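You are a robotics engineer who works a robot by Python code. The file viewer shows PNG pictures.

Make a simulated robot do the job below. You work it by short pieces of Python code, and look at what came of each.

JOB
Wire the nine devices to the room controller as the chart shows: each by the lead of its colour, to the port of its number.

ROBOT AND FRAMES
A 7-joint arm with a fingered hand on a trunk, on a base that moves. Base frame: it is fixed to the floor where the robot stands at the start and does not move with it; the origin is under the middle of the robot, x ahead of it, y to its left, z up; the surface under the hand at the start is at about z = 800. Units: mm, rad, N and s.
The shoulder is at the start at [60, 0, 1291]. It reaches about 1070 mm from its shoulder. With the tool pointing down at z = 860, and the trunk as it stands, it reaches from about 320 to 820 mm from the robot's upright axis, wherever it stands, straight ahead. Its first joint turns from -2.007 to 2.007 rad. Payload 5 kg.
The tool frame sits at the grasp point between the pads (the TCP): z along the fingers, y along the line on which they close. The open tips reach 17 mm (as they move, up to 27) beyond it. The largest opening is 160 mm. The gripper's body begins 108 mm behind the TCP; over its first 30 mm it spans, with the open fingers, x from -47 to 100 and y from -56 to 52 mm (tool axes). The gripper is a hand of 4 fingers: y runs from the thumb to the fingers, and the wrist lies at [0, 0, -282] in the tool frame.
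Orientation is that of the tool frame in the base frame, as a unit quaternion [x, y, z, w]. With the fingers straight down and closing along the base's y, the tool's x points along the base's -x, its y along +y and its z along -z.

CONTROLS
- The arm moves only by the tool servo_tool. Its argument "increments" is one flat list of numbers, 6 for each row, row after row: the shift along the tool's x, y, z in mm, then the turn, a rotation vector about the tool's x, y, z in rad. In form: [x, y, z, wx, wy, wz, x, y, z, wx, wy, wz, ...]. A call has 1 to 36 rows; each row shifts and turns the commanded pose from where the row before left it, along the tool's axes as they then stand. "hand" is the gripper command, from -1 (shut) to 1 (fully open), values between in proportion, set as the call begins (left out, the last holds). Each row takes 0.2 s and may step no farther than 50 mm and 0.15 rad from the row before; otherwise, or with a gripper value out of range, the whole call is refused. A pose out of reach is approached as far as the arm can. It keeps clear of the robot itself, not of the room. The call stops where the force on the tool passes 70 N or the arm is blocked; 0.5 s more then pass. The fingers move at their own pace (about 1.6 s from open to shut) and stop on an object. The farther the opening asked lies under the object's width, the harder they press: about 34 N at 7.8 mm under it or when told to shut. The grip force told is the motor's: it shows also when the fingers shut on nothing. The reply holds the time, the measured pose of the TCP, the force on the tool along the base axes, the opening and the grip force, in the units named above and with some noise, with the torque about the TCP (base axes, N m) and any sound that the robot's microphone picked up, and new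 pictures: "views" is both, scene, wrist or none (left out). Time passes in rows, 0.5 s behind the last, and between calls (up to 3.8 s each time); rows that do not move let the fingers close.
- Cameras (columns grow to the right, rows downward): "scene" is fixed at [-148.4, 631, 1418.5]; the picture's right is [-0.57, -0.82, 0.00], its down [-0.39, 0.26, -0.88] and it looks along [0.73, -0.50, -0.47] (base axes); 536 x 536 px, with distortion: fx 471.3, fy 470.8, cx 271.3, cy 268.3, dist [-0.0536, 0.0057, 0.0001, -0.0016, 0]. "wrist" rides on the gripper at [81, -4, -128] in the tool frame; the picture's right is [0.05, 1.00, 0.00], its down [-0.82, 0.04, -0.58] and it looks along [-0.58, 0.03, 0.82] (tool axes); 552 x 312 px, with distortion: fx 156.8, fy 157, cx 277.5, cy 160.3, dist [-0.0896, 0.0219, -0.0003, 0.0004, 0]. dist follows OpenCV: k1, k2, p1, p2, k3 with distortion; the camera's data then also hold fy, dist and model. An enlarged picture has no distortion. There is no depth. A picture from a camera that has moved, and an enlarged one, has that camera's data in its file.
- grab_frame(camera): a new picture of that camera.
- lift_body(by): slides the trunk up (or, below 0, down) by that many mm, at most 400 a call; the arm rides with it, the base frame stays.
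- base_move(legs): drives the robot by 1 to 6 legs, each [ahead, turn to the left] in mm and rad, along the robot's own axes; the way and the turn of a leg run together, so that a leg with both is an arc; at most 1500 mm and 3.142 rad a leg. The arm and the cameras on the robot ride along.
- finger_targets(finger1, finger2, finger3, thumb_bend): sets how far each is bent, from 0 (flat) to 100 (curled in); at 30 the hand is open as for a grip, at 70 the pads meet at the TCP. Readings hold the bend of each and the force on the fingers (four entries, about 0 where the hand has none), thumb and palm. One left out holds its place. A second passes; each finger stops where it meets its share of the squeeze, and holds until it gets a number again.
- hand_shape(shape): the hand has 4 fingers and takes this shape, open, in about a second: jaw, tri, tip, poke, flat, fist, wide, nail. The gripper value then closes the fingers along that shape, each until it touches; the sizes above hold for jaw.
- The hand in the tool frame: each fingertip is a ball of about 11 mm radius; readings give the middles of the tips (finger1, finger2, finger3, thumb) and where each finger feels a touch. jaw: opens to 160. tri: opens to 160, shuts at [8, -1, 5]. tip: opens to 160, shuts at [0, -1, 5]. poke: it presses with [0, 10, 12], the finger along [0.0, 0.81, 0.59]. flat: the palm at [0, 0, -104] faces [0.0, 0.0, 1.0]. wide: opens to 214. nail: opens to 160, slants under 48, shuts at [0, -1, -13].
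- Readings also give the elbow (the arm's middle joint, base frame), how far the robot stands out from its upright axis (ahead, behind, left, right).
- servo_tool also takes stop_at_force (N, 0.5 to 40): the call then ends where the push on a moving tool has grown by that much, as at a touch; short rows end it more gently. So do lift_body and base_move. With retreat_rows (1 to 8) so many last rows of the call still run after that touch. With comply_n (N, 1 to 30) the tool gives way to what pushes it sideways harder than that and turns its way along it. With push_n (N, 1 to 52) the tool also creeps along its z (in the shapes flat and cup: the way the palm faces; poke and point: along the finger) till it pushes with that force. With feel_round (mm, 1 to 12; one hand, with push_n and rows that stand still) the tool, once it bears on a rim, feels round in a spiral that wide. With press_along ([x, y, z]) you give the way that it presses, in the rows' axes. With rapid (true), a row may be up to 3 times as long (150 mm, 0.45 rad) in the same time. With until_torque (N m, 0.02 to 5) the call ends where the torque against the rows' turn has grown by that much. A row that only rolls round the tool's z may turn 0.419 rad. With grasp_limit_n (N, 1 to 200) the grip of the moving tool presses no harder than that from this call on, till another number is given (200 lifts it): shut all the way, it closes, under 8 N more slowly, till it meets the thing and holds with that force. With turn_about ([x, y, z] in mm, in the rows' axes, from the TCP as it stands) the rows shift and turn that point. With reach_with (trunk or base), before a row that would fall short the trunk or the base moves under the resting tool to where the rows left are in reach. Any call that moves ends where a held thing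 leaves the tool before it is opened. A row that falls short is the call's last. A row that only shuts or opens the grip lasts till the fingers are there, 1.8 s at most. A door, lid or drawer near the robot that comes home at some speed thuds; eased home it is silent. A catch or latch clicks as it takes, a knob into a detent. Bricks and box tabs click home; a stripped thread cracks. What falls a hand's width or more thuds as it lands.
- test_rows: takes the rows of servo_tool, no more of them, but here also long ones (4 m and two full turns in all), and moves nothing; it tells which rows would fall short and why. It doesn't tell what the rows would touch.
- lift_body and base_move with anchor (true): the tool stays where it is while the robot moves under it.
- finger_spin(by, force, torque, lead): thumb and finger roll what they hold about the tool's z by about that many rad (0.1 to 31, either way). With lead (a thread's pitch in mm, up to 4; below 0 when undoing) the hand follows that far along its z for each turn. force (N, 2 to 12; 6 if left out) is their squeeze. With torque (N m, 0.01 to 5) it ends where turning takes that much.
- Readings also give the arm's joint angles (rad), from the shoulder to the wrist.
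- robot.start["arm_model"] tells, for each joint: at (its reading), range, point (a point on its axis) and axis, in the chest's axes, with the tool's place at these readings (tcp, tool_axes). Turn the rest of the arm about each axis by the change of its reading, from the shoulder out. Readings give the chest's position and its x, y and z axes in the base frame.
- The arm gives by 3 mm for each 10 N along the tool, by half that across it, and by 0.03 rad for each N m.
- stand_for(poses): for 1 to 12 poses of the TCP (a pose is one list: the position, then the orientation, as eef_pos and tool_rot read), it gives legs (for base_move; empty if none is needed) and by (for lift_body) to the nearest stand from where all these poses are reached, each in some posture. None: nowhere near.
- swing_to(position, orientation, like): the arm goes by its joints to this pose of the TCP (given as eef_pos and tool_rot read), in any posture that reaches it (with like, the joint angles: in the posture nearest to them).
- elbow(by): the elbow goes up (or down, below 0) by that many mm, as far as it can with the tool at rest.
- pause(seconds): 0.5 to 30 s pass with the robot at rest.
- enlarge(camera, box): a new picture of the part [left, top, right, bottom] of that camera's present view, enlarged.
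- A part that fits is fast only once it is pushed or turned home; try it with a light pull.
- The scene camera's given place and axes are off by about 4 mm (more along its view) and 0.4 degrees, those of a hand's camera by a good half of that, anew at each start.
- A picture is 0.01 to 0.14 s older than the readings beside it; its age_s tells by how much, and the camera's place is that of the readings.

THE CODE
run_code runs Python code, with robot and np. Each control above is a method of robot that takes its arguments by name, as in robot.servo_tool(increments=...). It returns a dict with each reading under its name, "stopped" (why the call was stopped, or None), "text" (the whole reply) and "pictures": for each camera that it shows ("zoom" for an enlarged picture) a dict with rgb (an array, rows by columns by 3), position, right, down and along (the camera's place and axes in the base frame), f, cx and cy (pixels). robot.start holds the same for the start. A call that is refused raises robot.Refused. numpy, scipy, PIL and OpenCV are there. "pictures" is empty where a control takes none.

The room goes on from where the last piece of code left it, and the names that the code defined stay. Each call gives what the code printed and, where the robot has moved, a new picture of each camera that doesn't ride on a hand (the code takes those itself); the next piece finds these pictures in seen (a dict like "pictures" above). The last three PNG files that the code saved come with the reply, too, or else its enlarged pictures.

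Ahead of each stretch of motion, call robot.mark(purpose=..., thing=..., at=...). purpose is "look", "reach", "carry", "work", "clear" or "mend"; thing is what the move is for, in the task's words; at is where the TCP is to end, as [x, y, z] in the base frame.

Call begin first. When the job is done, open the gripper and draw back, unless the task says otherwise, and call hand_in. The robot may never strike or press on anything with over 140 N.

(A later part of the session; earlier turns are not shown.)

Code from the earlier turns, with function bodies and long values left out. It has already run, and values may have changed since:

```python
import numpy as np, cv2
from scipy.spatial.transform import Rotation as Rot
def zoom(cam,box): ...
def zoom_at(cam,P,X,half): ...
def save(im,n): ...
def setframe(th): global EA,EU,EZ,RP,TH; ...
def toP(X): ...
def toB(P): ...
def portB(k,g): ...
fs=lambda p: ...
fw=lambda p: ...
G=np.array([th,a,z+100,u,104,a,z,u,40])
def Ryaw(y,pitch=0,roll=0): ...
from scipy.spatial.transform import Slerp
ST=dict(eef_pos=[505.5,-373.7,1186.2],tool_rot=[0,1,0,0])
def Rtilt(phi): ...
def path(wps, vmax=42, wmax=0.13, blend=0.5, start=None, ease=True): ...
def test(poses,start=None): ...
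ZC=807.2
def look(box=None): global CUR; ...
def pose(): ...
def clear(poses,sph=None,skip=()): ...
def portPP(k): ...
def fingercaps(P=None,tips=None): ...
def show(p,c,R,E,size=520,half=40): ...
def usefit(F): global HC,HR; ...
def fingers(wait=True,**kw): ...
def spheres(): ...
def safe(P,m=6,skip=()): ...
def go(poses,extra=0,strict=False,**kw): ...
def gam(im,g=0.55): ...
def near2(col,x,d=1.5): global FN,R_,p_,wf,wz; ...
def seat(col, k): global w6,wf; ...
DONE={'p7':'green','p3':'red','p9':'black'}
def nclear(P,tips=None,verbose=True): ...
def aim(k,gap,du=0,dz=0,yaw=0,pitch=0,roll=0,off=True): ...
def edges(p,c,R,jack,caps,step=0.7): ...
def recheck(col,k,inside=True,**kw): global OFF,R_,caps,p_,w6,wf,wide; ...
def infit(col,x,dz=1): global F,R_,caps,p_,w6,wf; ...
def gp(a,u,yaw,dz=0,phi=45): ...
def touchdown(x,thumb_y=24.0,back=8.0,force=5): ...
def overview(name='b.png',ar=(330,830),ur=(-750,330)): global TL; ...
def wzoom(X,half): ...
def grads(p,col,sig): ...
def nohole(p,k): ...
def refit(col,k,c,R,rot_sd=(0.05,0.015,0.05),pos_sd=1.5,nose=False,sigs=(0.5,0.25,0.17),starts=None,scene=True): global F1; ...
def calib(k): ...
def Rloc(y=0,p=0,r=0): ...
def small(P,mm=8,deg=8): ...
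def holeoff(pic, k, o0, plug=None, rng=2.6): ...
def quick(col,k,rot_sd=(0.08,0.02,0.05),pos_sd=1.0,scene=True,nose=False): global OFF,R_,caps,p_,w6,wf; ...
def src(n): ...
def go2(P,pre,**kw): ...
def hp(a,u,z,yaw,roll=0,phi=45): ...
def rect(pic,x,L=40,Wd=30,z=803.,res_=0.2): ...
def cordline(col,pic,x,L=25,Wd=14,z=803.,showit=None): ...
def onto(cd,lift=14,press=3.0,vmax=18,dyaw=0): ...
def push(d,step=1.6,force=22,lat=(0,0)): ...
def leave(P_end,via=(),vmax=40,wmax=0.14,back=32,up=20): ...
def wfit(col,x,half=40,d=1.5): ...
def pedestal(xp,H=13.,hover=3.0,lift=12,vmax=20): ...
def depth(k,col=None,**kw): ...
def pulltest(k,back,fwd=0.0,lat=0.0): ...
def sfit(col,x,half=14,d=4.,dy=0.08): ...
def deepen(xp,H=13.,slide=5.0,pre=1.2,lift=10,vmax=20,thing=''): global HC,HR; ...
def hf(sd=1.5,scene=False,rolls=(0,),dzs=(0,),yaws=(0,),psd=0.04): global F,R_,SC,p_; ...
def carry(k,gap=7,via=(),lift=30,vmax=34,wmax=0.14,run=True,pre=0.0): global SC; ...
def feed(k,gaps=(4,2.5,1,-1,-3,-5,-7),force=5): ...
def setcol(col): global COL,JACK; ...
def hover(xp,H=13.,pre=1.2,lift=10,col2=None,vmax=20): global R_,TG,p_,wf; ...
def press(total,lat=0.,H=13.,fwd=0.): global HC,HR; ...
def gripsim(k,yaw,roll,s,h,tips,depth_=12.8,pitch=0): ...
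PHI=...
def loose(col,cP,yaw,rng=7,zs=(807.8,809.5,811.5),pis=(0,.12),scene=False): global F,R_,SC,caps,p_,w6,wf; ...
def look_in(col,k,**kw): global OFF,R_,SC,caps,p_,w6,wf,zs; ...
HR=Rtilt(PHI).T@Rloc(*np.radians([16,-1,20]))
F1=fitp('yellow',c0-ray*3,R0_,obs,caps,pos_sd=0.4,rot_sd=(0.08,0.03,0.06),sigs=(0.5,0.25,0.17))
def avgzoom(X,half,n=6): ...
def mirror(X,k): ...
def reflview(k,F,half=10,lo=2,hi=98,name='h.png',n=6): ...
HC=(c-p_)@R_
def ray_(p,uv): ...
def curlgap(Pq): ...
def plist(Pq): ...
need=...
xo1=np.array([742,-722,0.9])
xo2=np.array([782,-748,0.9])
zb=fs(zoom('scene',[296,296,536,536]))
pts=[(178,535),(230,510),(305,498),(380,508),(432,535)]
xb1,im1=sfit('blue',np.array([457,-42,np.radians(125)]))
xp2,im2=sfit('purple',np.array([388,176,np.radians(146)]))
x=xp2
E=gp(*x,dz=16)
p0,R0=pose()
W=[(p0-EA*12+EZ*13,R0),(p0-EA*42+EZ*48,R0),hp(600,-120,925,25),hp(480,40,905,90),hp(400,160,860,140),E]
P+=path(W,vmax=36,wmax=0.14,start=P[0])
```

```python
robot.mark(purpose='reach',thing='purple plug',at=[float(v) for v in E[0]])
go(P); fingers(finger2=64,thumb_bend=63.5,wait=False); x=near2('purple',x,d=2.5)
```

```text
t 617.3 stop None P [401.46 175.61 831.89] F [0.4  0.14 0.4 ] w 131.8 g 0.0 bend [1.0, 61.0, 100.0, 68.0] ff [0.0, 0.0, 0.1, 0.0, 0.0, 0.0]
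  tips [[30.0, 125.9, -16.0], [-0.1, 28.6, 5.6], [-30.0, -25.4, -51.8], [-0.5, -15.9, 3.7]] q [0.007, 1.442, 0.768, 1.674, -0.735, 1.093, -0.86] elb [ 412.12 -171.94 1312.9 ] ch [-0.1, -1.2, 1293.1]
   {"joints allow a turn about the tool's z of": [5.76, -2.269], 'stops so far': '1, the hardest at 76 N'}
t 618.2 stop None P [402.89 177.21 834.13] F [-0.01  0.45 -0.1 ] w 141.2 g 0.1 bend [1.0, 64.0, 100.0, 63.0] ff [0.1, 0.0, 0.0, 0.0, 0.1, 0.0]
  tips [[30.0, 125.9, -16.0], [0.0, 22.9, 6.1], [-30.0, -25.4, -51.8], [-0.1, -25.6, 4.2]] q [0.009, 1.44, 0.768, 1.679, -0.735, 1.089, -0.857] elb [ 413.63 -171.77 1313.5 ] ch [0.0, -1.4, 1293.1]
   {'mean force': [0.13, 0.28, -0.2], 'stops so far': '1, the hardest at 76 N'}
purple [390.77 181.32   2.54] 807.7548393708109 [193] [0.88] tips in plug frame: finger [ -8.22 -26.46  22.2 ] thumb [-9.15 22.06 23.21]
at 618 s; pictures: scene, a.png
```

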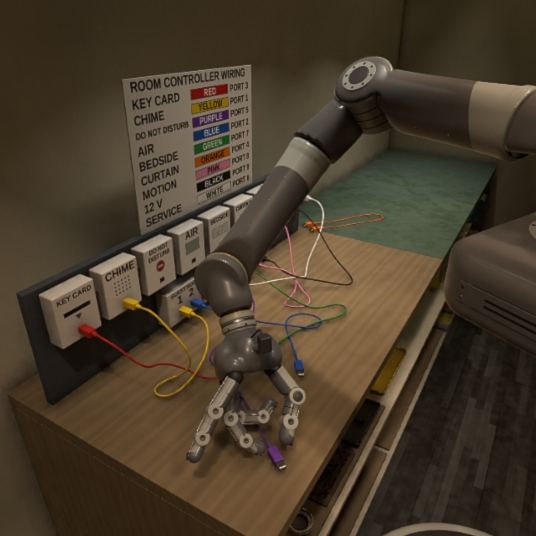

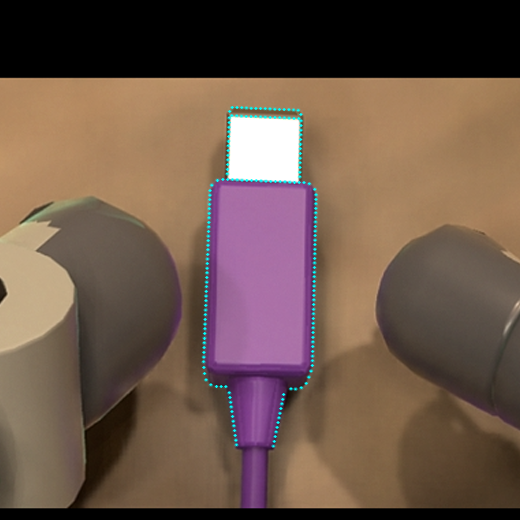

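```python
r=touchdown(x,thumb_y=26.5,back=7.5,force=4)
p_,R_=pose(); print('tip heights',[(p_+R_@ST['fingertips'][i])[2] for i in (1,3)])
assert r['stopped'] and r.get('touch') and r['touch'][3]
fingers(finger2=69.5,thumb_bend=69.5,wait=False); F=infit('purple',x)
SC=robot.grab_frame(camera='scene')['pictures']['scene']
xo1,im1=sfit('orange',np.array([742,-722,0.9]),half=12,d=6); xo2,im2=sfit('orange',np.array([782,-748,0.9]),half=12,d=6); save(np.hstack([im1,im2]),'b.png')
```

```text
t 620.0 stop stopped in row 6: the force on the tool changed by as much as was asked; the commanded pose now lies on the row's line, as far along as the tool got P [400.41 172.71 818.17] F [0.3  0.41 2.3 ] w 141.3 g 1.4 bend [1.0, 64.0, 100.0, 63.0] ff [0.1, 0.0, 0.0, 0.0, 2.0, 0.1]
  tips [[30.0, 125.9, -16.0], [0.0, 22.9, 6.1], [-30.0, -25.4, -51.8], [0.3, -27.2, 3.9]] q [0.003, 1.457, 0.759, 1.667, -0.752, 1.084, -0.855] elb [ 416.91 -166.69 1304.7 ] ch [-0.1, -0.9, 1288.7]
   {'touch': [None, None, None, [-8.3, -29.9, 19.7]], "joints allow a turn about the tool's z of": [5.585, -2.269], 'stops so far': '1, the hardest at 76 N', 'stopped in row 6': "the force on the tool changed by as much as was asked; the commanded pose now lies on the row's line, as far along as the tool got"}
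tip heights [np.float64(813.785617289183), np.float64(815.6711312057275)]
t 621.2 stop None P [399.65 172.96 820.24] F [ 1.   -0.47  6.1 ] w 133.4 g 12.5 bend [1.0, 67.0, 100.0, 69.0] ff [0.0, 9.5, 0.0, 0.1, 16.0, 0.1]
  tips [[30.0, 125.9, -16.0], [0.3, 15.8, 8.1], [-30.0, -25.4, -51.8], [-0.1, -18.1, 5.5]] q [0.003, 1.456, 0.759, 1.667, -0.752, 1.089, -0.855] elb [ 417.51 -169.18 1305.1 ] ch [-0.1, -1.2, 1288.8]
   {'mean force': [0.14, -0.94, 5.01], 'touch': [None, [0.1, 7.7, 8.2], None, [-4.0, -13.0, 12.8]], 'stops so far': '1, the hardest at 76 N'}
plug [388.93 180.14 808.59] ypr [143.42   3.73   1.21] [140] [0.88]
tips in plug frame: finger [ -6.79 -16.06   5.98] thumb [-10.19  17.76   6.73]
orange [ 741.45 -706.17    0.97] 55.3 [180] [0.73]
orange [ 781.24 -733.09    0.97] 55.7 [180] [0.82]
at 621 s; pictures: scene, a.png, b.png
```

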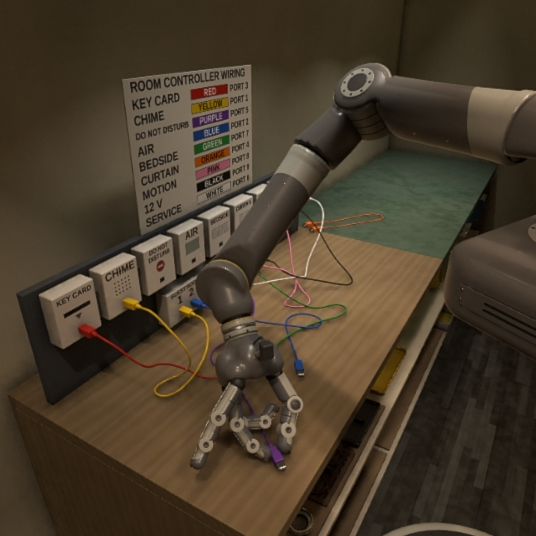

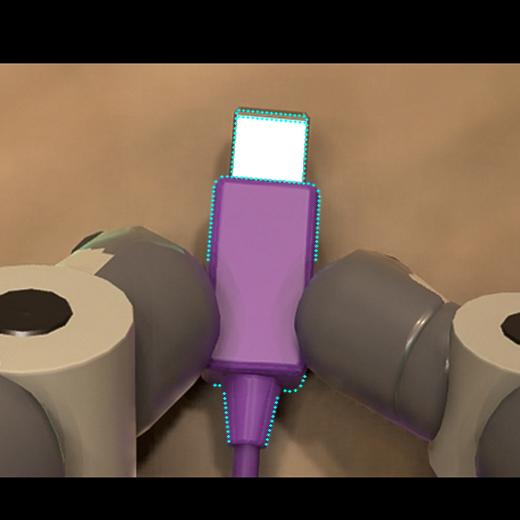

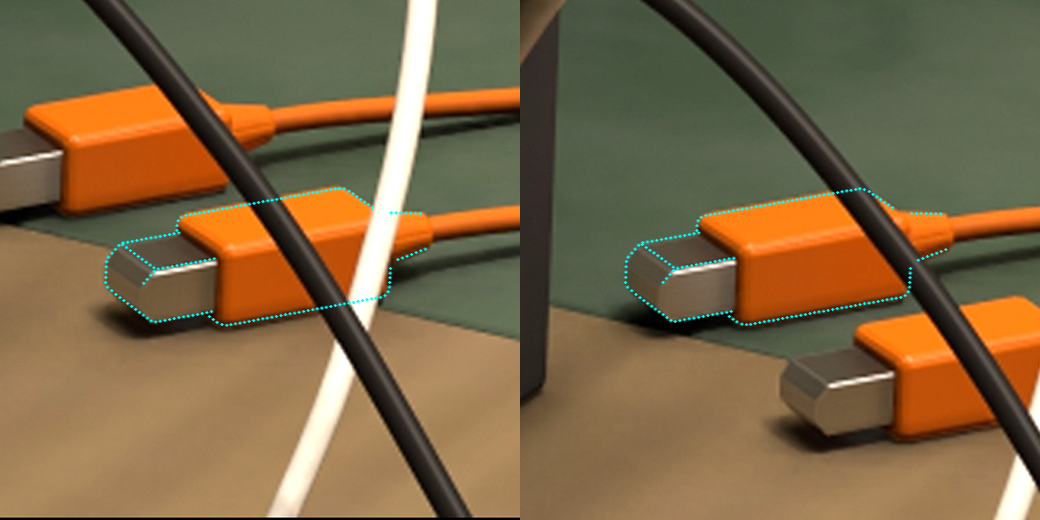

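```python
xp=xb1+np.array([0.3,1.2,0])
_,TG,hm=pedestal(xp,13,hover=3,lift=10); p0,R0=pose(); Rm=Slerp([0,1],Rot.from_matrix([R0,TG[1]])); d=TG[0]-p0; d[2]=0
def at_(k,z,kr): q=p0+d*k; q[2]=z; return q,Rm(kr).as_matrix()
P=path([at_(0.03,p0[2]+4.5,0.02),at_(0.5,p0[2]+6,0.5),at_(0.72,TG[0][2]+9,0.8),at_(0.97,TG[0][2]+10,0.98),(TG[0]+EZ*3,TG[1])],vmax=28,wmax=0.13); safe(P); test(P)
robot.mark(purpose='carry',thing='purple plug',at=[float(v) for v in TG[0]])
r=go2(P,EZ*1.2); p_,R_=pose(); print('err',(p_-TG[0])@(TG[1]@HR),'h',hm)
wf=look(); w=fw(wzoom(p_+R_@HC-R_@HR[:,0]*8,60)); c=toB([xp[0],xp[1],ZC]); R=Ryaw(xp[2])
save(show(w,c,R,edges(w,c,R,False,[]),half=45),'a.png')
```

```text
{'table': (5.9, 'thtip', 0)}
10 every row is in reach
fingertips at the last pose, as now bent (base frame): [[485.0, 279.0, 865.0], [441.0, 178.0, 827.0], [480.0, 113.0, 849.0], [427.0, 146.0, 829.0]]
t 623.8 stop None P [466.43 -40.6  835.99] F [-0.56  0.93  0.6 ] w 133.5 g 8.8 bend [1.0, 67.0, 100.0, 70.0] ff [0.1, 8.6, 0.0, 0.0, 8.4, 0.1]
  tips [[30.0, 125.9, -16.0], [-0.3, 16.1, 7.3], [-30.0, -25.4, -51.8], [0.6, -18.3, 7.3]] q [0.365, 1.407, 0.689, 1.524, -0.745, 1.307, -1.129] elb [ 336.09 -288.57 1321.9 ] ch [0.7, -1.1, 1290.5]
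   {'touch': [None, [0.1, 7.7, 8.1], None, [-2.3, -7.5, 7.0]], "joints allow a turn about the tool's z of": [5.76, -2.094], 'stops so far': '1, the hardest at 76 N'}
err [-1.27 -1.1   4.04] h 6.354937545640891
at 624 s; pictures: scene, a.png
```

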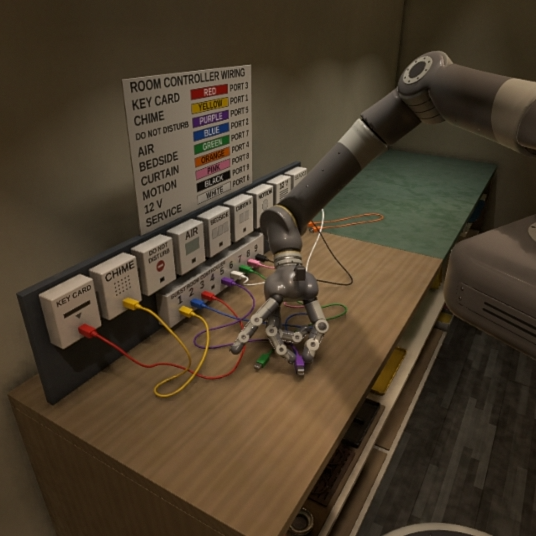

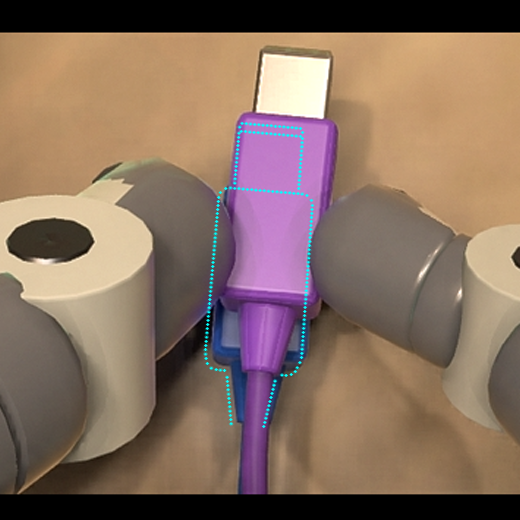

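```python
press(4.04+5.0,lat=1.4); hf()
```

```text
t 625.2 stop None P [465.82 -40.3  825.88] F [-0.27  0.13  1.6 ] w 132.0 g 5.8 bend [1.0, 68.0, 100.0, 70.0] ff [0.0, 5.6, 0.0, 0.0, 5.2, 0.1]
  tips [[30.0, 125.9, -16.0], [-0.5, 14.0, 8.0], [-30.0, -25.4, -51.8], [0.1, -16.0, 6.2]] q [0.36, 1.422, 0.681, 1.51, -0.747, 1.302, -1.134] elb [ 340.53 -287.12 1316.2 ] ch [0.4, -1.0, 1290.4]
   {'touch': [None, [0.3, 7.8, 7.8], None, [0.3, -7.3, 5.6]], "joints allow a turn about the tool's z of": [5.76, -2.094], 'stops so far': '1, the hardest at 76 N'}
pads [ -7.11 -14.39  -1.13] [-9.   15.57  0.55]
plug [456.47 -30.45 820.82] ypr [130.67   0.34   0.67] off [0. 0. 0.] [138] [0.82]
tips in plug frame: finger [ -8.62 -14.82  -0.83] thumb [-8.71 15.21  0.51]
rel to hand [1.46 0.26 0.69]
at 625 s; pictures: scene, a.png
```

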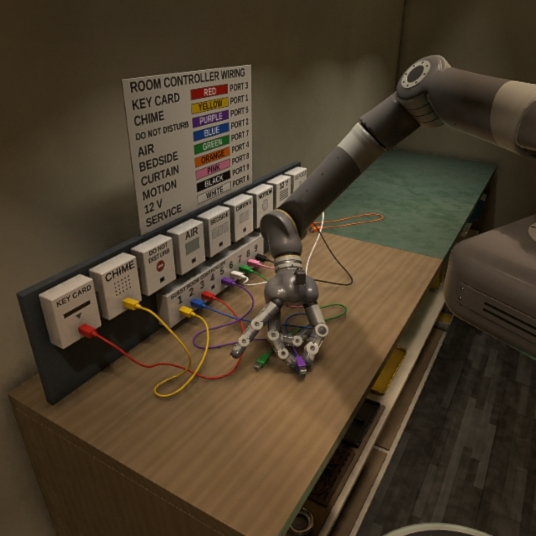

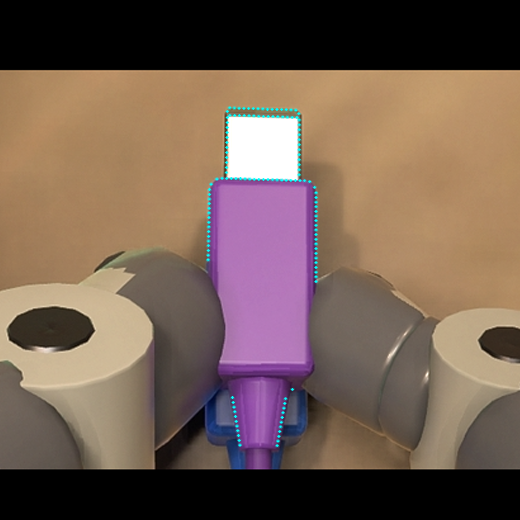

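```python
p0,R0=pose(); robot.mark(purpose='carry',thing='purple plug to DO NOT DISTURB',at=[float(v) for v in aim('DND',7)[0]])
go([(p0+EZ*5,R0),(p0+EZ*13,R0)]); fingers(finger2=73,thumb_bend=71.5,wait=False); hf(scene=True,rolls=(0,.15,.3),yaws=(0,.15,.3)); print(nclear(aim('DND',-13)))
```

```text
t 626.2 stop None P [465.08 -40.57 838.66] F [ 0.08  0.4  -0.1 ] w 132.4 g 8.0 bend [1.0, 69.0, 100.0, 70.0] ff [0.0, 7.9, 0.1, 0.0, 7.9, 0.0]
  tips [[30.0, 125.9, -16.0], [0.1, 13.0, 7.4], [-30.0, -25.4, -51.8], [-0.3, -16.9, 5.3]] q [0.372, 1.395, 0.689, 1.539, -0.737, 1.297, -1.119] elb [ 335.15 -290.33 1327.7 ] ch [0.8, -0.8, 1290.5]
   {'touch': [None, [0.3, 6.0, 6.6], None, [-1.2, -8.6, 5.9]], "joints allow a turn about the tool's z of": [5.76, -2.094], 'stops so far': '1, the hardest at 76 N'}
t 627.0 stop None P [464.81 -40.61 838.59] F [ 1.22 -0.46 -0.9 ] w 118.7 g 12.5 bend [1.0, 63.0, 100.0, 72.0] ff [0.1, 13.1, 0.0, 0.0, 13.3, 0.0]
  tips [[30.0, 125.9, -16.0], [0.2, 23.6, 9.7], [-30.0, -25.4, -51.8], [0.4, -3.8, -1.6]] q [0.372, 1.396, 0.689, 1.539, -0.737, 1.299, -1.121] elb [ 335.15 -290.33 1327.7 ] ch [0.6, -1.0, 1290.5]
   {'mean force': [-0.21, 0.13, -0.12], 'touch': [None, [-0.3, 18.1, 7.6], None, [-0.7, 1.7, 2.1]], 'stops so far': '1, the hardest at 76 N'}
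plug [463.27 -28.57 837.15] ypr [148.76  -1.99  17.44] off [-0.95 -0.65 -0.86] [123, 165] [0.55, 0.76]
tips in plug frame: finger [ -8.81 -15.13  -1.41] thumb [-6.5  14.41 -2.19]
rel to hand [20.07 -1.99 17.33]
{'CHIME': (2.9, 'tmid')}
at 627 s; pictures: scene, a.png
```

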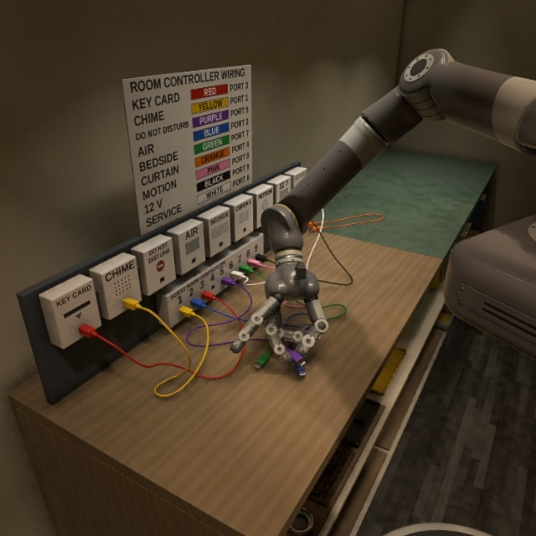

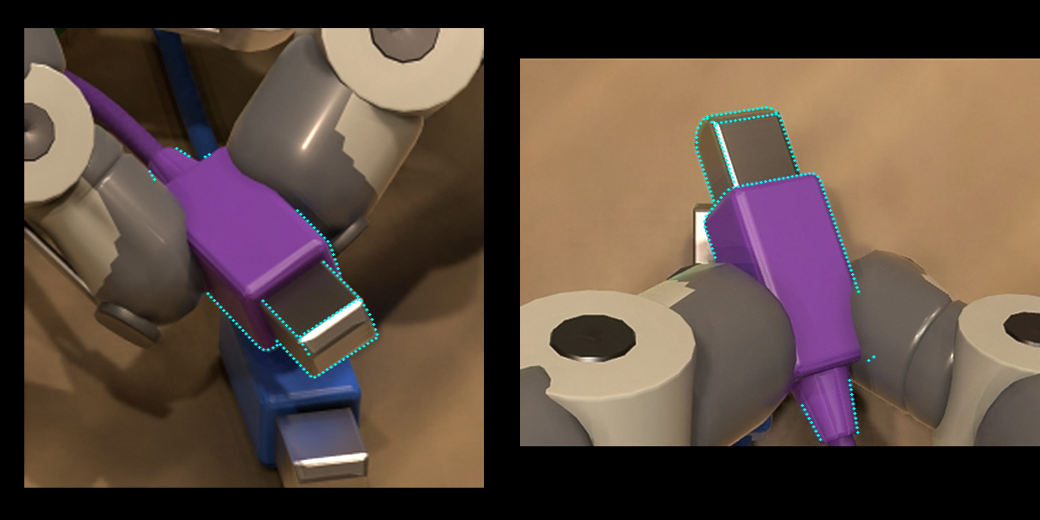

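```python
A=aim('DND',-13)
for (a,b,r_),n in zip(fingercaps(A),['ftip','flink','fmid','fdip','ttip','tlink','tmid','tdip']): print(n,toP(a).round(0),toP(b).round(0),r_)
print(portPP('CHIME'),portPP('DND')); print(clear([A],spheres()))
save(gam(zoom_at('scene',SC,portB('CHIME',G)-EA*60,70)['rgb'],0.7),'a.png')
```

```text
ftip [738.  -4. 944.] [738.  -4. 944.] 11.8
flink [738.  -4. 944.] [721. -11. 960.] 10.8
fmid [721. -11. 960.] [689.  -3. 990.] 11
fdip [716. -11. 955.] [726. -11. 965.] 13
ttip [741.  25. 943.] [741.  25. 943.] 13.8
tlink [741.  25. 943.] [735.  49. 949.] 12.8
tmid [735.  49. 949.] [725.  97. 960.] 13
tdip [729.  49. 943.] [741.  48. 956.] 15.5
[762.95 114.34 945.64] [762.95  10.34 945.64]
{'board': (37.5, 'thdip', 0), 'ctrl': (39.2, 'thtip', 0), 'dev': (7.5, 'thdip', 0)}
{'board': (37.5, 'thdip', 0), 'wall': (49.5, 'thdip', 0), 'table': (127.9, 'thdip', 0), 'ctrl': (39.2, 'thtip', 0), 'dev': (7.5, 'thdip', 0)}
at 627 s; pictures: a.png
```

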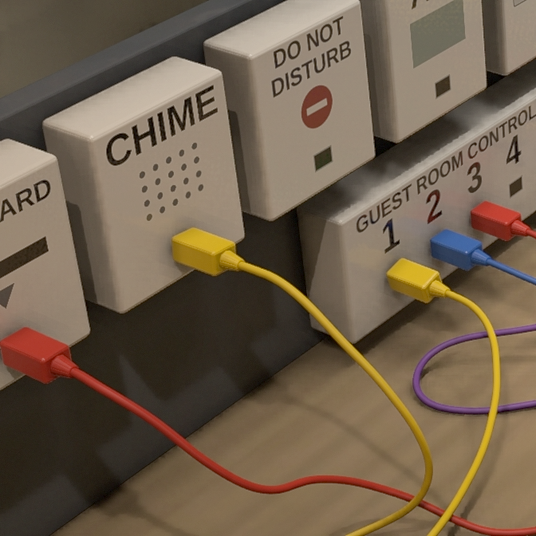

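```python
fingers(finger2=72,thumb_bend=69.5,wait=False); SC=robot.grab_frame(camera='scene')['pictures']['scene']; hf(scene=True,rolls=(0,-.15,-.3),yaws=(0,-.15,-.3)); print(nclear(aim('DND',-13)))
```

```text
t 628.4 stop None P [464.82 -40.62 838.59] F [-0.42  0.75 -0.2 ] w 132.3 g 9.6 bend [1.0, 69.0, 100.0, 66.0] ff [0.0, 10.1, 0.0, 0.0, 10.0, 0.1]
  tips [[30.0, 125.9, -16.0], [-0.2, 12.2, 5.5], [-30.0, -25.4, -51.8], [-0.6, -17.7, 3.1]] q [0.372, 1.396, 0.689, 1.539, -0.737, 1.299, -1.121] elb [ 335.15 -290.33 1327.7 ] ch [0.6, -1.0, 1290.5]
   {'mean force': [0.03, 0.01, -0.03], 'touch': [None, [0.0, 5.8, 6.1], None, [-1.0, -10.3, 3.5]], 'stops so far': '1, the hardest at 76 N'}
plug [455.5  -36.5  841.34] ypr [130.84   2.52   0.9 ] off [-0.48 -2.04  0.85] [137, 161] [0.26, 0.62]
tips in plug frame: finger [ -6.88 -15.09  -6.02] thumb [-7.8  14.88 -5.07]
rel to hand [2.14 2.48 0.8 ]
{}
at 628 s; pictures: scene, a.png
```

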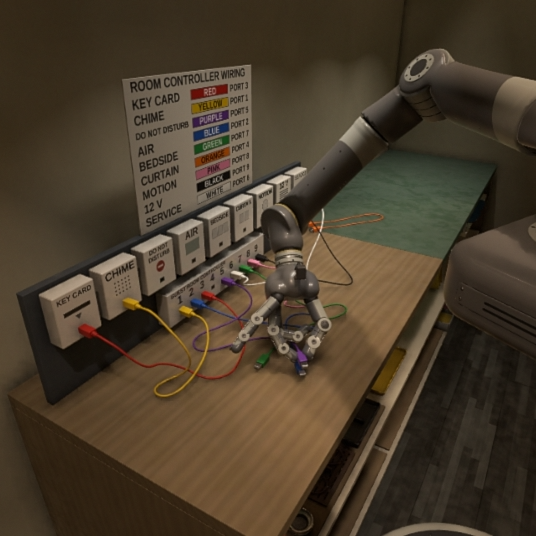

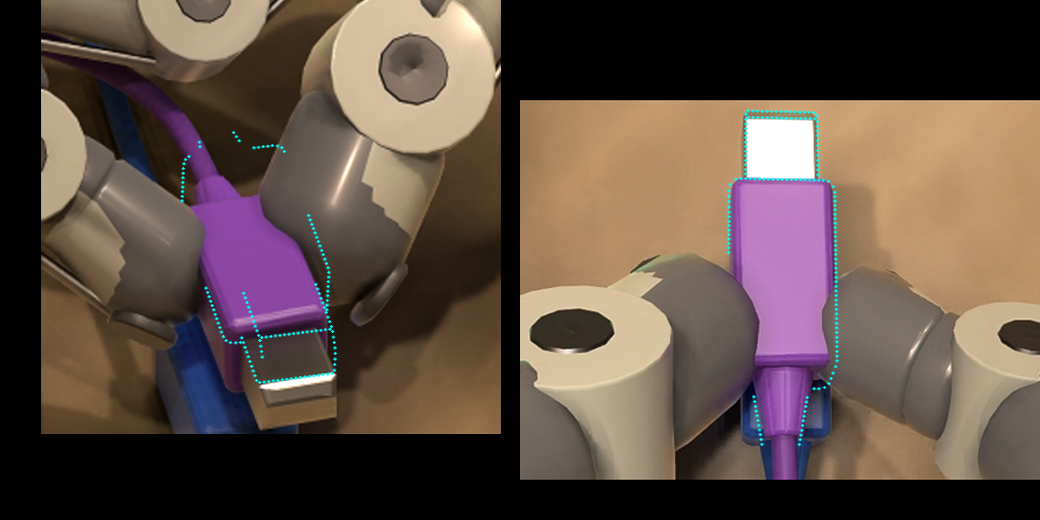

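```python
f,t=np.array(ST['fingertips'][1]),np.array(ST['fingertips'][3])
HR=Rtilt(PHI).T@Rloc(*np.radians([2,0,1])); HC=(f+t)/2-HR@np.array([-8.5,0.,0.5])
hf(scene=True,dzs=(-1.5,0,1.5))
via=[(520,10,905,0.45)]; P=carry('DND',gap=8,via=via,lift=24,vmax=32,run=False)
```

```text
plug [454.25 -34.58 834.38] ypr [132.02   1.75   3.89] off [-0.15 -2.26  0.  ] [127, 136] [0.52, 0.76]
tips in plug frame: finger [-10.11 -14.56   0.84] thumb [-10.4   15.44   0.27]
rel to hand [3.31 1.72 3.79]
{'table': (36.5, 'thtip', 0), 'dev': (33.3, 'thtip', 18)}
19 every row is in reach
fingertips at the last pose, as now bent (base frame): [[695.0, 199.0, 990.0], [650.0, 301.0, 946.0], [577.0, 313.0, 961.0], [637.0, 327.0, 946.0]]
{}
at 628 s; pictures: scene, a.png
```

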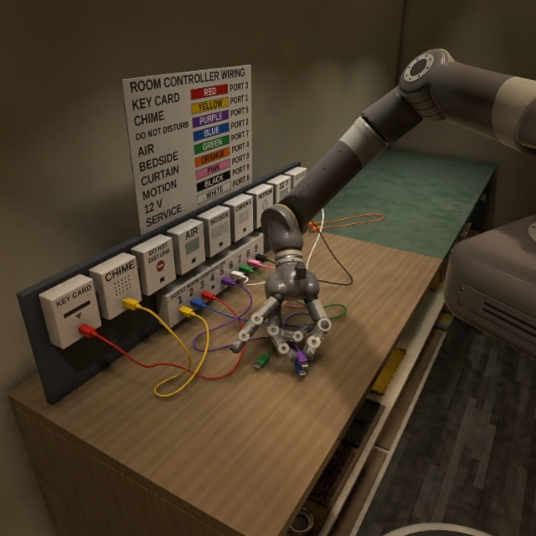

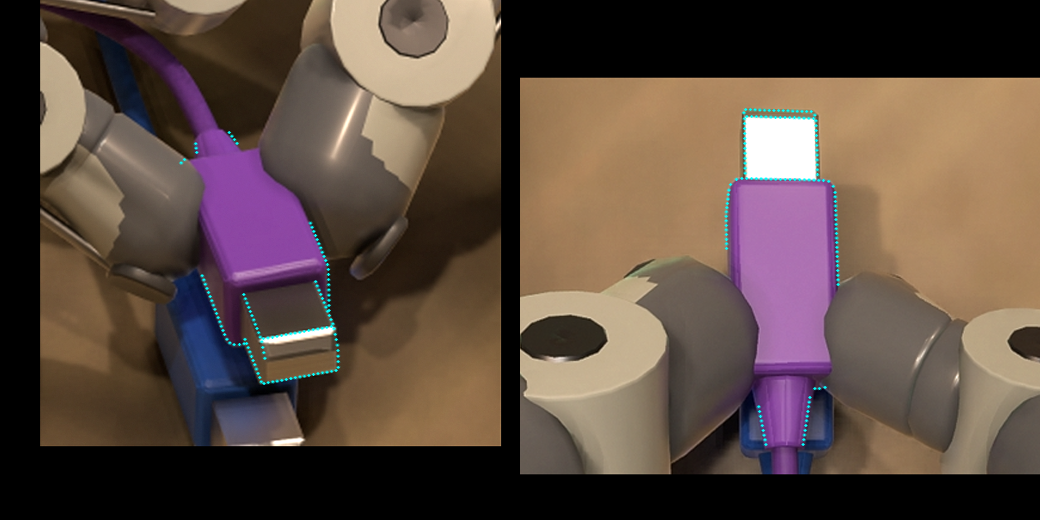

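```python
carry('DND',gap=8,via=via,lift=24,vmax=32); recheck('purple','DND',inside=False,scene=True)
```

```text
{'table': (36.5, 'thtip', 0), 'dev': (33.3, 'thtip', 18)}
19 every row is in reach
fingertips at the last pose, as now bent (base frame): [[695.0, 199.0, 990.0], [650.0, 301.0, 946.0], [577.0, 313.0, 961.0], [637.0, 327.0, 946.0]]
{}
t 632.7 stop None P [710.57   5.78 948.65] F [-0.34  1.16  0.7 ] w 133.3 g 10.5 bend [1.0, 70.0, 100.0, 66.0] ff [0.0, 10.9, 0.1, 0.1, 11.0, 0.0]
  tips [[30.0, 125.9, -16.0], [-0.3, 11.4, 6.1], [-30.0, -25.4, -51.8], [0.0, -17.2, 3.1]] q [0.297, 1.328, 1.019, 2.025, 0.901, -1.194, 0.574] elb [ 355.88 -258.76 1361.8 ] ch [0.6, -1.0, 1290.5]
   {'touch': [None, [-1.1, 5.9, 4.8], None, [0.3, -10.4, 3.0]], "joints allow a turn about the tool's z of": [1.92, -6.283], 'stops so far': '1, the hardest at 76 N'}
holes [('DND', np.float64(1.03)), ('AIR', np.float64(1.07))] off [ 0.93  0.64 -0.38] res [ 0.01 -0.11 -0.01  0.09]
predicted [-10.39  -2.01  -1.32] [-0.   -0.02 -0.11]
ypr [-0.35 -1.19 -2.16] [138, 5] [0.75, 0.52] tip [-10.08  -1.83  -0.79]
tips in plug frame: finger [ -9.91 -14.22   0.03] thumb [-10.4   14.49   1.5 ]
at 633 s; pictures: scene, a.png
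```

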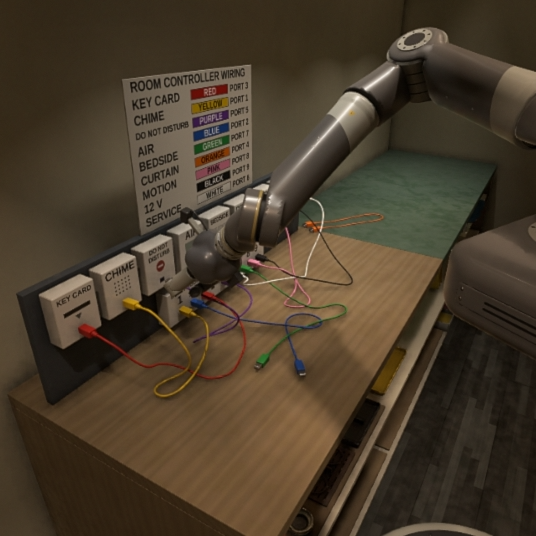

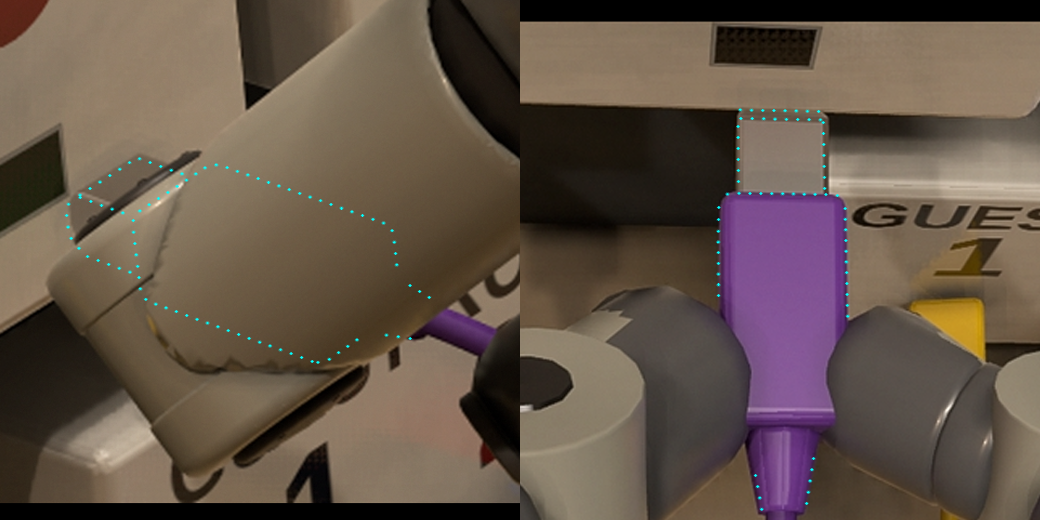

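```python
usefit(F1)
robot.mark(purpose='work',thing='purple plug into DO NOT DISTURB',at=[float(v) for v in aim('DND',-12.8)[0]])
go(small([aim('DND',6),aim('DND',3),aim('DND',1.8)])); SC=robot.grab_frame(camera='scene')['pictures']['scene']; e=quick('purple','DND',scene=False); print(e)
```

```text
t 633.6 stop None P [719.39   9.1  949.59] F [-0.45 -0.01 -0.6 ] w 133.3 g 11.4 bend [1.0, 70.0, 100.0, 66.0] ff [0.1, 10.8, 0.0, 0.0, 10.9, 0.0]
  tips [[30.0, 125.9, -16.0], [-0.3, 11.4, 6.1], [-30.0, -25.4, -51.8], [0.0, -17.2, 3.1]] q [0.302, 1.321, 1.03, 1.995, 0.916, -1.121, 0.527] elb [ 357.52 -261.85 1361.5 ] ch [0.7, -0.8, 1290.5]
   {'touch': [None, [-0.1, 5.8, 5.0], None, [-0.1, -9.8, 2.9]], "joints allow a turn about the tool's z of": [2.094, -6.283], 'stops so far': '1, the hardest at 76 N'}
hole edges 24.7 off [ 1.21 -0.73 -0.14]
ypr [ 0.11  0.03 -0.04] [136] [0.68] tip [-1.24  0.66  0.07]
tips in plug frame: finger [ -9.73 -14.28  -0.4 ] thumb [-10.28  14.44   1.  ]
[-1.24  0.66  0.07]
at 634 s; pictures: scene, a.png, h.png
```

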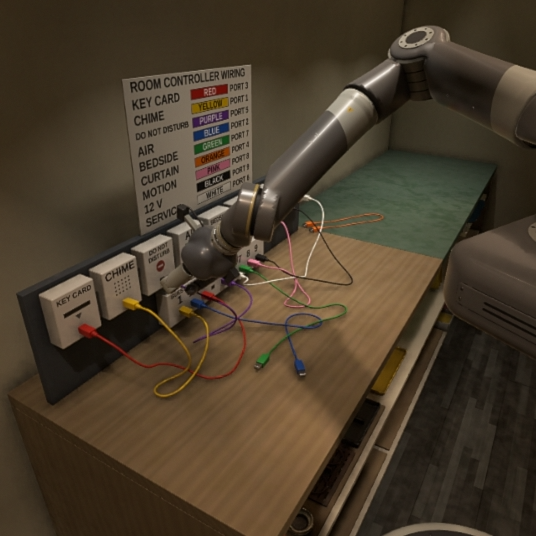

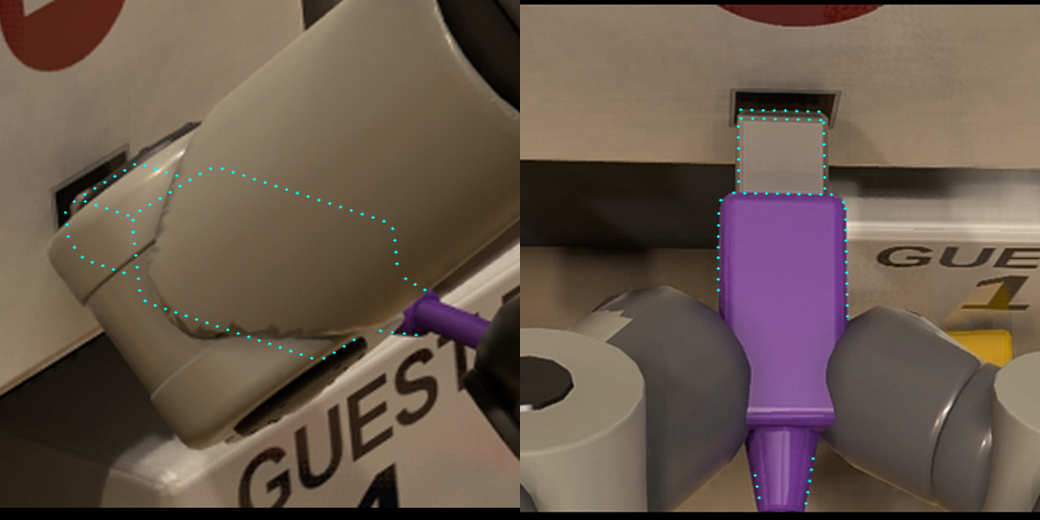

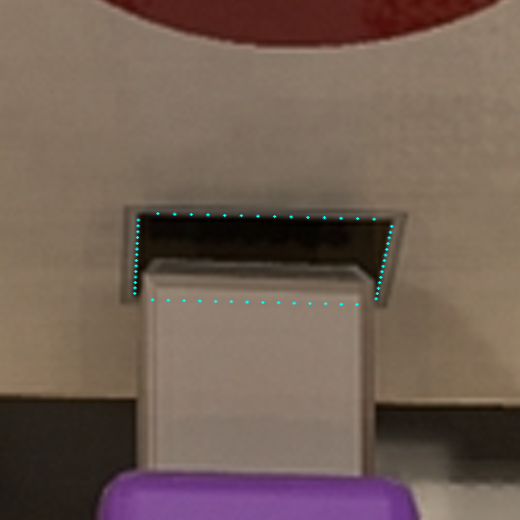

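```python
usefit(F1)
r=push(10,step=1.25,force=4,lat=(-0.3,0.8)); SC=robot.grab_frame(camera='scene')['pictures']['scene']; d=depth('DND',deps=(0,2.5,5,8)); print(d)
```

```text
t 635.9 stop stopped in row 8: the force on the tool changed by as much as was asked; the commanded pose now lies on the row's line, as far along as the tool got P [726.66   6.8  949.97] F [1.64 0.44 0.  ] w 133.4 g 10.9 bend [1.0, 70.0, 100.0, 66.0] ff [0.0, 10.8, 0.0, 0.1, 10.7, 0.0]
  tips [[30.0, 125.9, -16.0], [-0.3, 11.4, 6.1], [-30.3, -25.3, -53.3], [0.0, -17.2, 3.1]] q [0.291, 1.319, 1.026, 1.972, 0.922, -1.103, 0.513] elb [ 357.38 -256.26 1366.8 ] ch [0.9, -0.7, 1290.5]
   {'touch': [None, [0.1, 4.5, 5.1], None, [-0.3, -9.6, 3.2]], "joints allow a turn about the tool's z of": [2.094, -6.283], 'stops so far': '1, the hardest at 76 N', 'stopped in row 8': "the force on the tool changed by as much as was asked; the commanded pose now lies on the row's line, as far along as the tool got"}
holes [('AIR', np.float64(1.02))] off [1.32 0.75 0.08] res [-0. -0.]
ypr [-0.64  2.07 -1.07] tip [ 5.64 -0.24  0.61] [1.01] [93]
tips in plug frame: finger [ -9.   -14.66  -1.89] thumb [-9.95 14.03 -0.02]
[ 5.64 -0.24  0.61]
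at 636 s; pictures: scene, a.png
```

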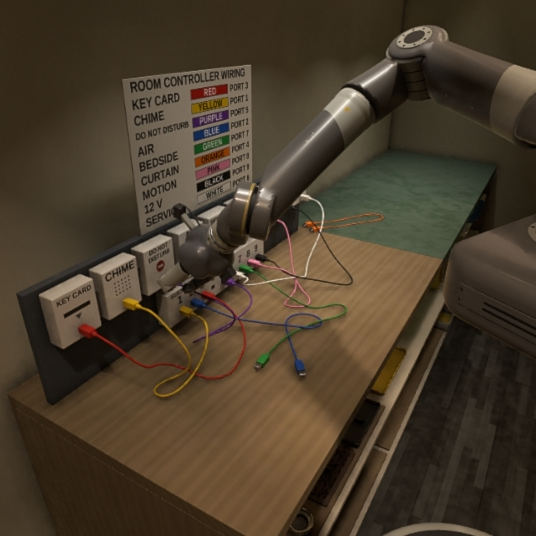

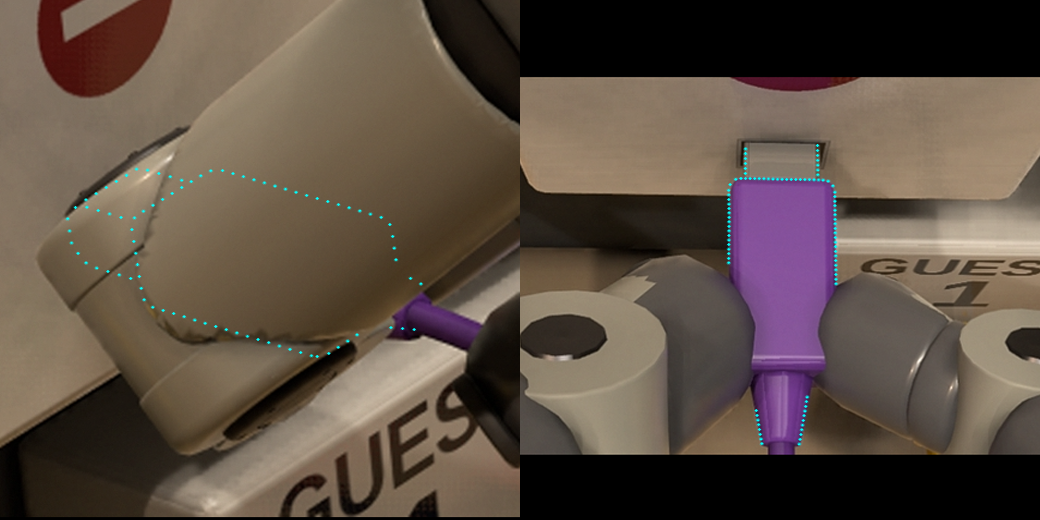

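```python
r=push(13,step=1.6,force=18,lat=(0.2,-0.4)); d=depth('DND'); print(d)
```

```text
t 638.0 stop None P [734.74   8.32 949.89] F [-9.34 -0.35  0.1 ] w 133.3 g 11.9 bend [1.0, 70.0, 100.0, 66.0] ff [0.0, 12.6, 0.1, 0.0, 11.9, 0.0]
  tips [[30.0, 125.9, -16.0], [-0.3, 10.8, 4.8], [-30.3, -25.3, -53.3], [0.0, -17.2, 3.1]] q [0.279, 1.318, 1.023, 1.943, 0.934, -1.079, 0.49] elb [ 360.37 -252.03 1367.  ] ch [-0.6, -0.6, 1289.4]
   {'touch': [None, [0.4, 4.9, 5.6], None, [-0.2, -9.5, 2.9]], "joints allow a turn about the tool's z of": [2.094, -6.283], 'heard': 'snap', 'stops so far': '1, the hardest at 76 N'}
holes [('AIR', np.float64(1.06))] off [ 0.86 -0.04  0.35] res [ 0. -0.]
ypr [-2.48  1.49 -3.01] tip [12.46 -0.88  0.26] [0.99] [66]
tips in plug frame: finger [ -8.78 -13.81  -0.57] thumb [-9.65 14.16  1.37]
[12.46 -0.88  0.26]
at 638 s; pictures: scene, a.png
```

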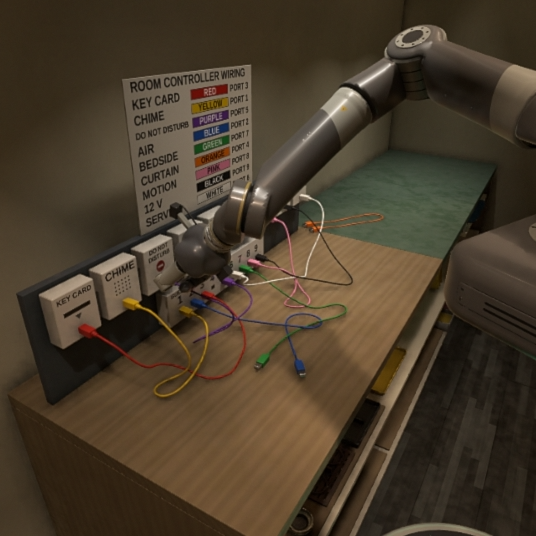

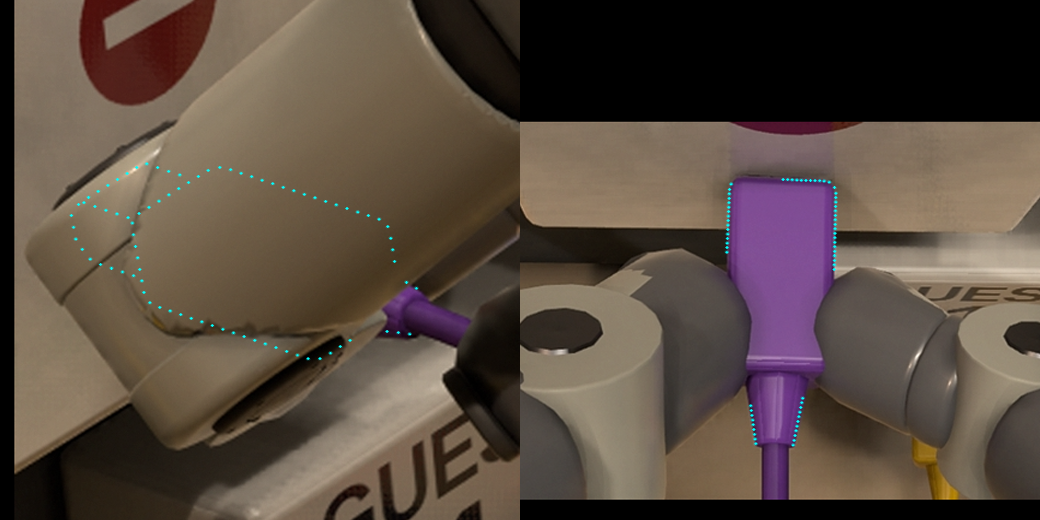

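```python
r,f,d=pulltest('DND',7.4,lat=-0.4)
```

```text
t 639.1 stop None P [733.66   7.36 950.37] F [ 2.59  0.33 -0.3 ] w 133.8 g 10.7 bend [1.0, 70.0, 100.0, 66.0] ff [0.0, 10.5, 0.1, 0.0, 10.9, 0.0]
  tips [[30.0, 125.9, -16.0], [-0.3, 10.8, 4.8], [-30.3, -25.3, -53.3], [-0.4, -18.6, 3.5]] q [0.283, 1.318, 1.023, 1.953, 0.923, -1.089, 0.504] elb [ 359.34 -253.75 1365.9 ] ch [-0.3, -0.0, 1289.4]
   {'mean force': [2.71, 1.72, -0.9], 'touch': [None, [-0.2, 5.2, 5.0], None, [0.5, -11.1, 3.7]], "joints allow a turn about the tool's z of": [2.094, -6.283], 'stops so far': '1, the hardest at 76 N'}
holes [('AIR', np.float64(1.08))] off [ 0.71  0.47 -0.04] res [-0. -0.]
ypr [-1.34  1.83 -0.92] tip [12.13 -0.39  0.47] [0.98] [82]
tips in plug frame: finger [ -9.9  -14.05  -0.41] thumb [-10.16  15.37  -0.07]
pull [ 3.18  0.4  -0.9 ] depth [12.13 -0.39  0.47]
at 639 s; pictures: scene, a.png
```

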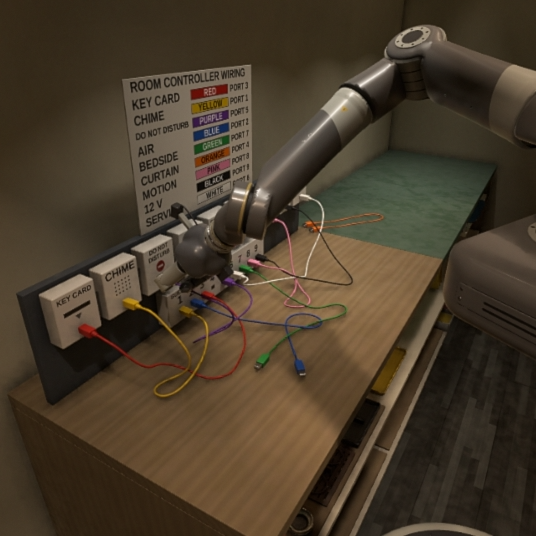

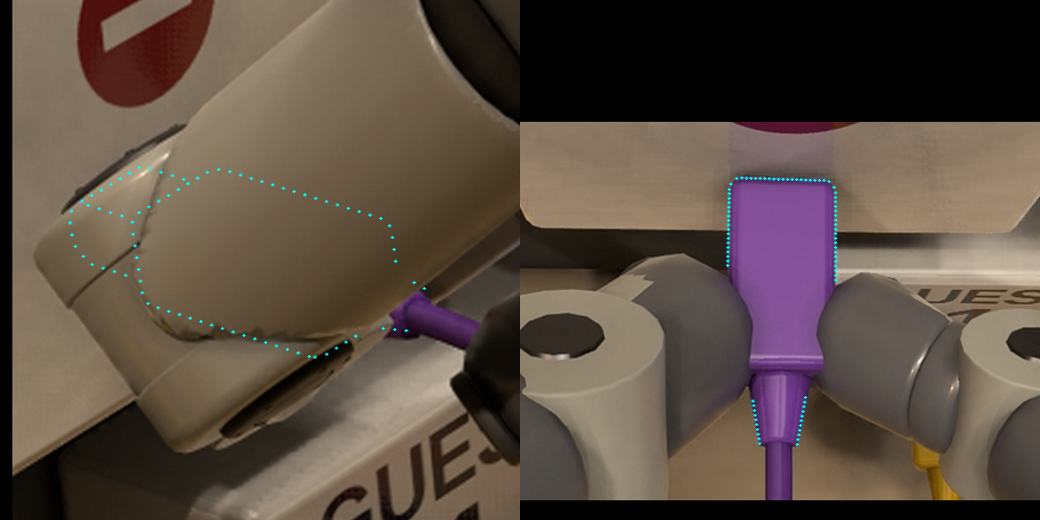

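```python
T=hp(500,-130,1020,30)
robot.mark(purpose='clear',thing='purple plug',at=[float(v) for v in T[0]])
fingers(finger2=64,thumb_bend=63.5,wait=False); save(seat('purple','DND'),'a.png'); DONE['DND']='purple'; setcol('orange')
P=safe(leave([T],vmax=40,back=30,up=26)); test(P); go(P); print(ST['stands out'])
overview(ur=(-950,330),ar=(300,900))
```

```text
t 640.1 stop None P [730.59   7.12 951.  ] F [0.07 0.63 0.5 ] w 142.7 g 0.0 bend [1.0, 64.0, 100.0, 62.0] ff [0.0, 0.1, 0.0, 0.1, 0.0, 0.1]
  tips [[30.0, 125.9, -16.0], [-0.3, 22.9, 6.4], [-30.3, -25.3, -53.3], [-0.1, -27.6, 3.6]] q [0.283, 1.318, 1.023, 1.957, 0.925, -1.091, 0.506] elb [ 359.34 -253.75 1365.9 ] ch [-0.2, 1.1, 1288.5]
   {'mean force': [0.46, 0.54, -0.12], 'stops so far': '1, the hardest at 76 N'}
seat: gap -0.0 roll 0.0 score 0.34 holes 1
{'dev': (30.3, 'thtip', 0)}
9 every row is in reach
fingertips at the last pose, as now bent (base frame): [[616.0, 32.0, 1055.0], [528.0, 86.0, 1019.0], [453.0, 62.0, 1039.0], [485.0, 114.0, 1020.0]]
t 642.4 stop None P [ 497.2  -132.07 1023.21] F [-0.99  0.25 -0.5 ] w 141.3 g 0.1 bend [1.0, 64.0, 100.0, 63.0] ff [0.0, 0.0, 0.1, 0.0, 0.0, 0.0]
  tips [[30.0, 125.9, -16.0], [-0.3, 22.9, 6.4], [-30.3, -25.3, -53.3], [0.0, -27.4, 3.8]] q [1.18, 0.962, 1.045, 2.429, 0.155, -0.065, 0.017] elb [  69.05 -357.81 1495.3 ] ch [0.0, -0.1, 1290.0]
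   {"joints allow a turn about the tool's z of": [4.189, -4.887], 'stops so far': '1, the hardest at 76 N'}
[632.0, 302.0, 345.0, 379.0]
at 642 s; pictures: scene, a.png, b.png
```

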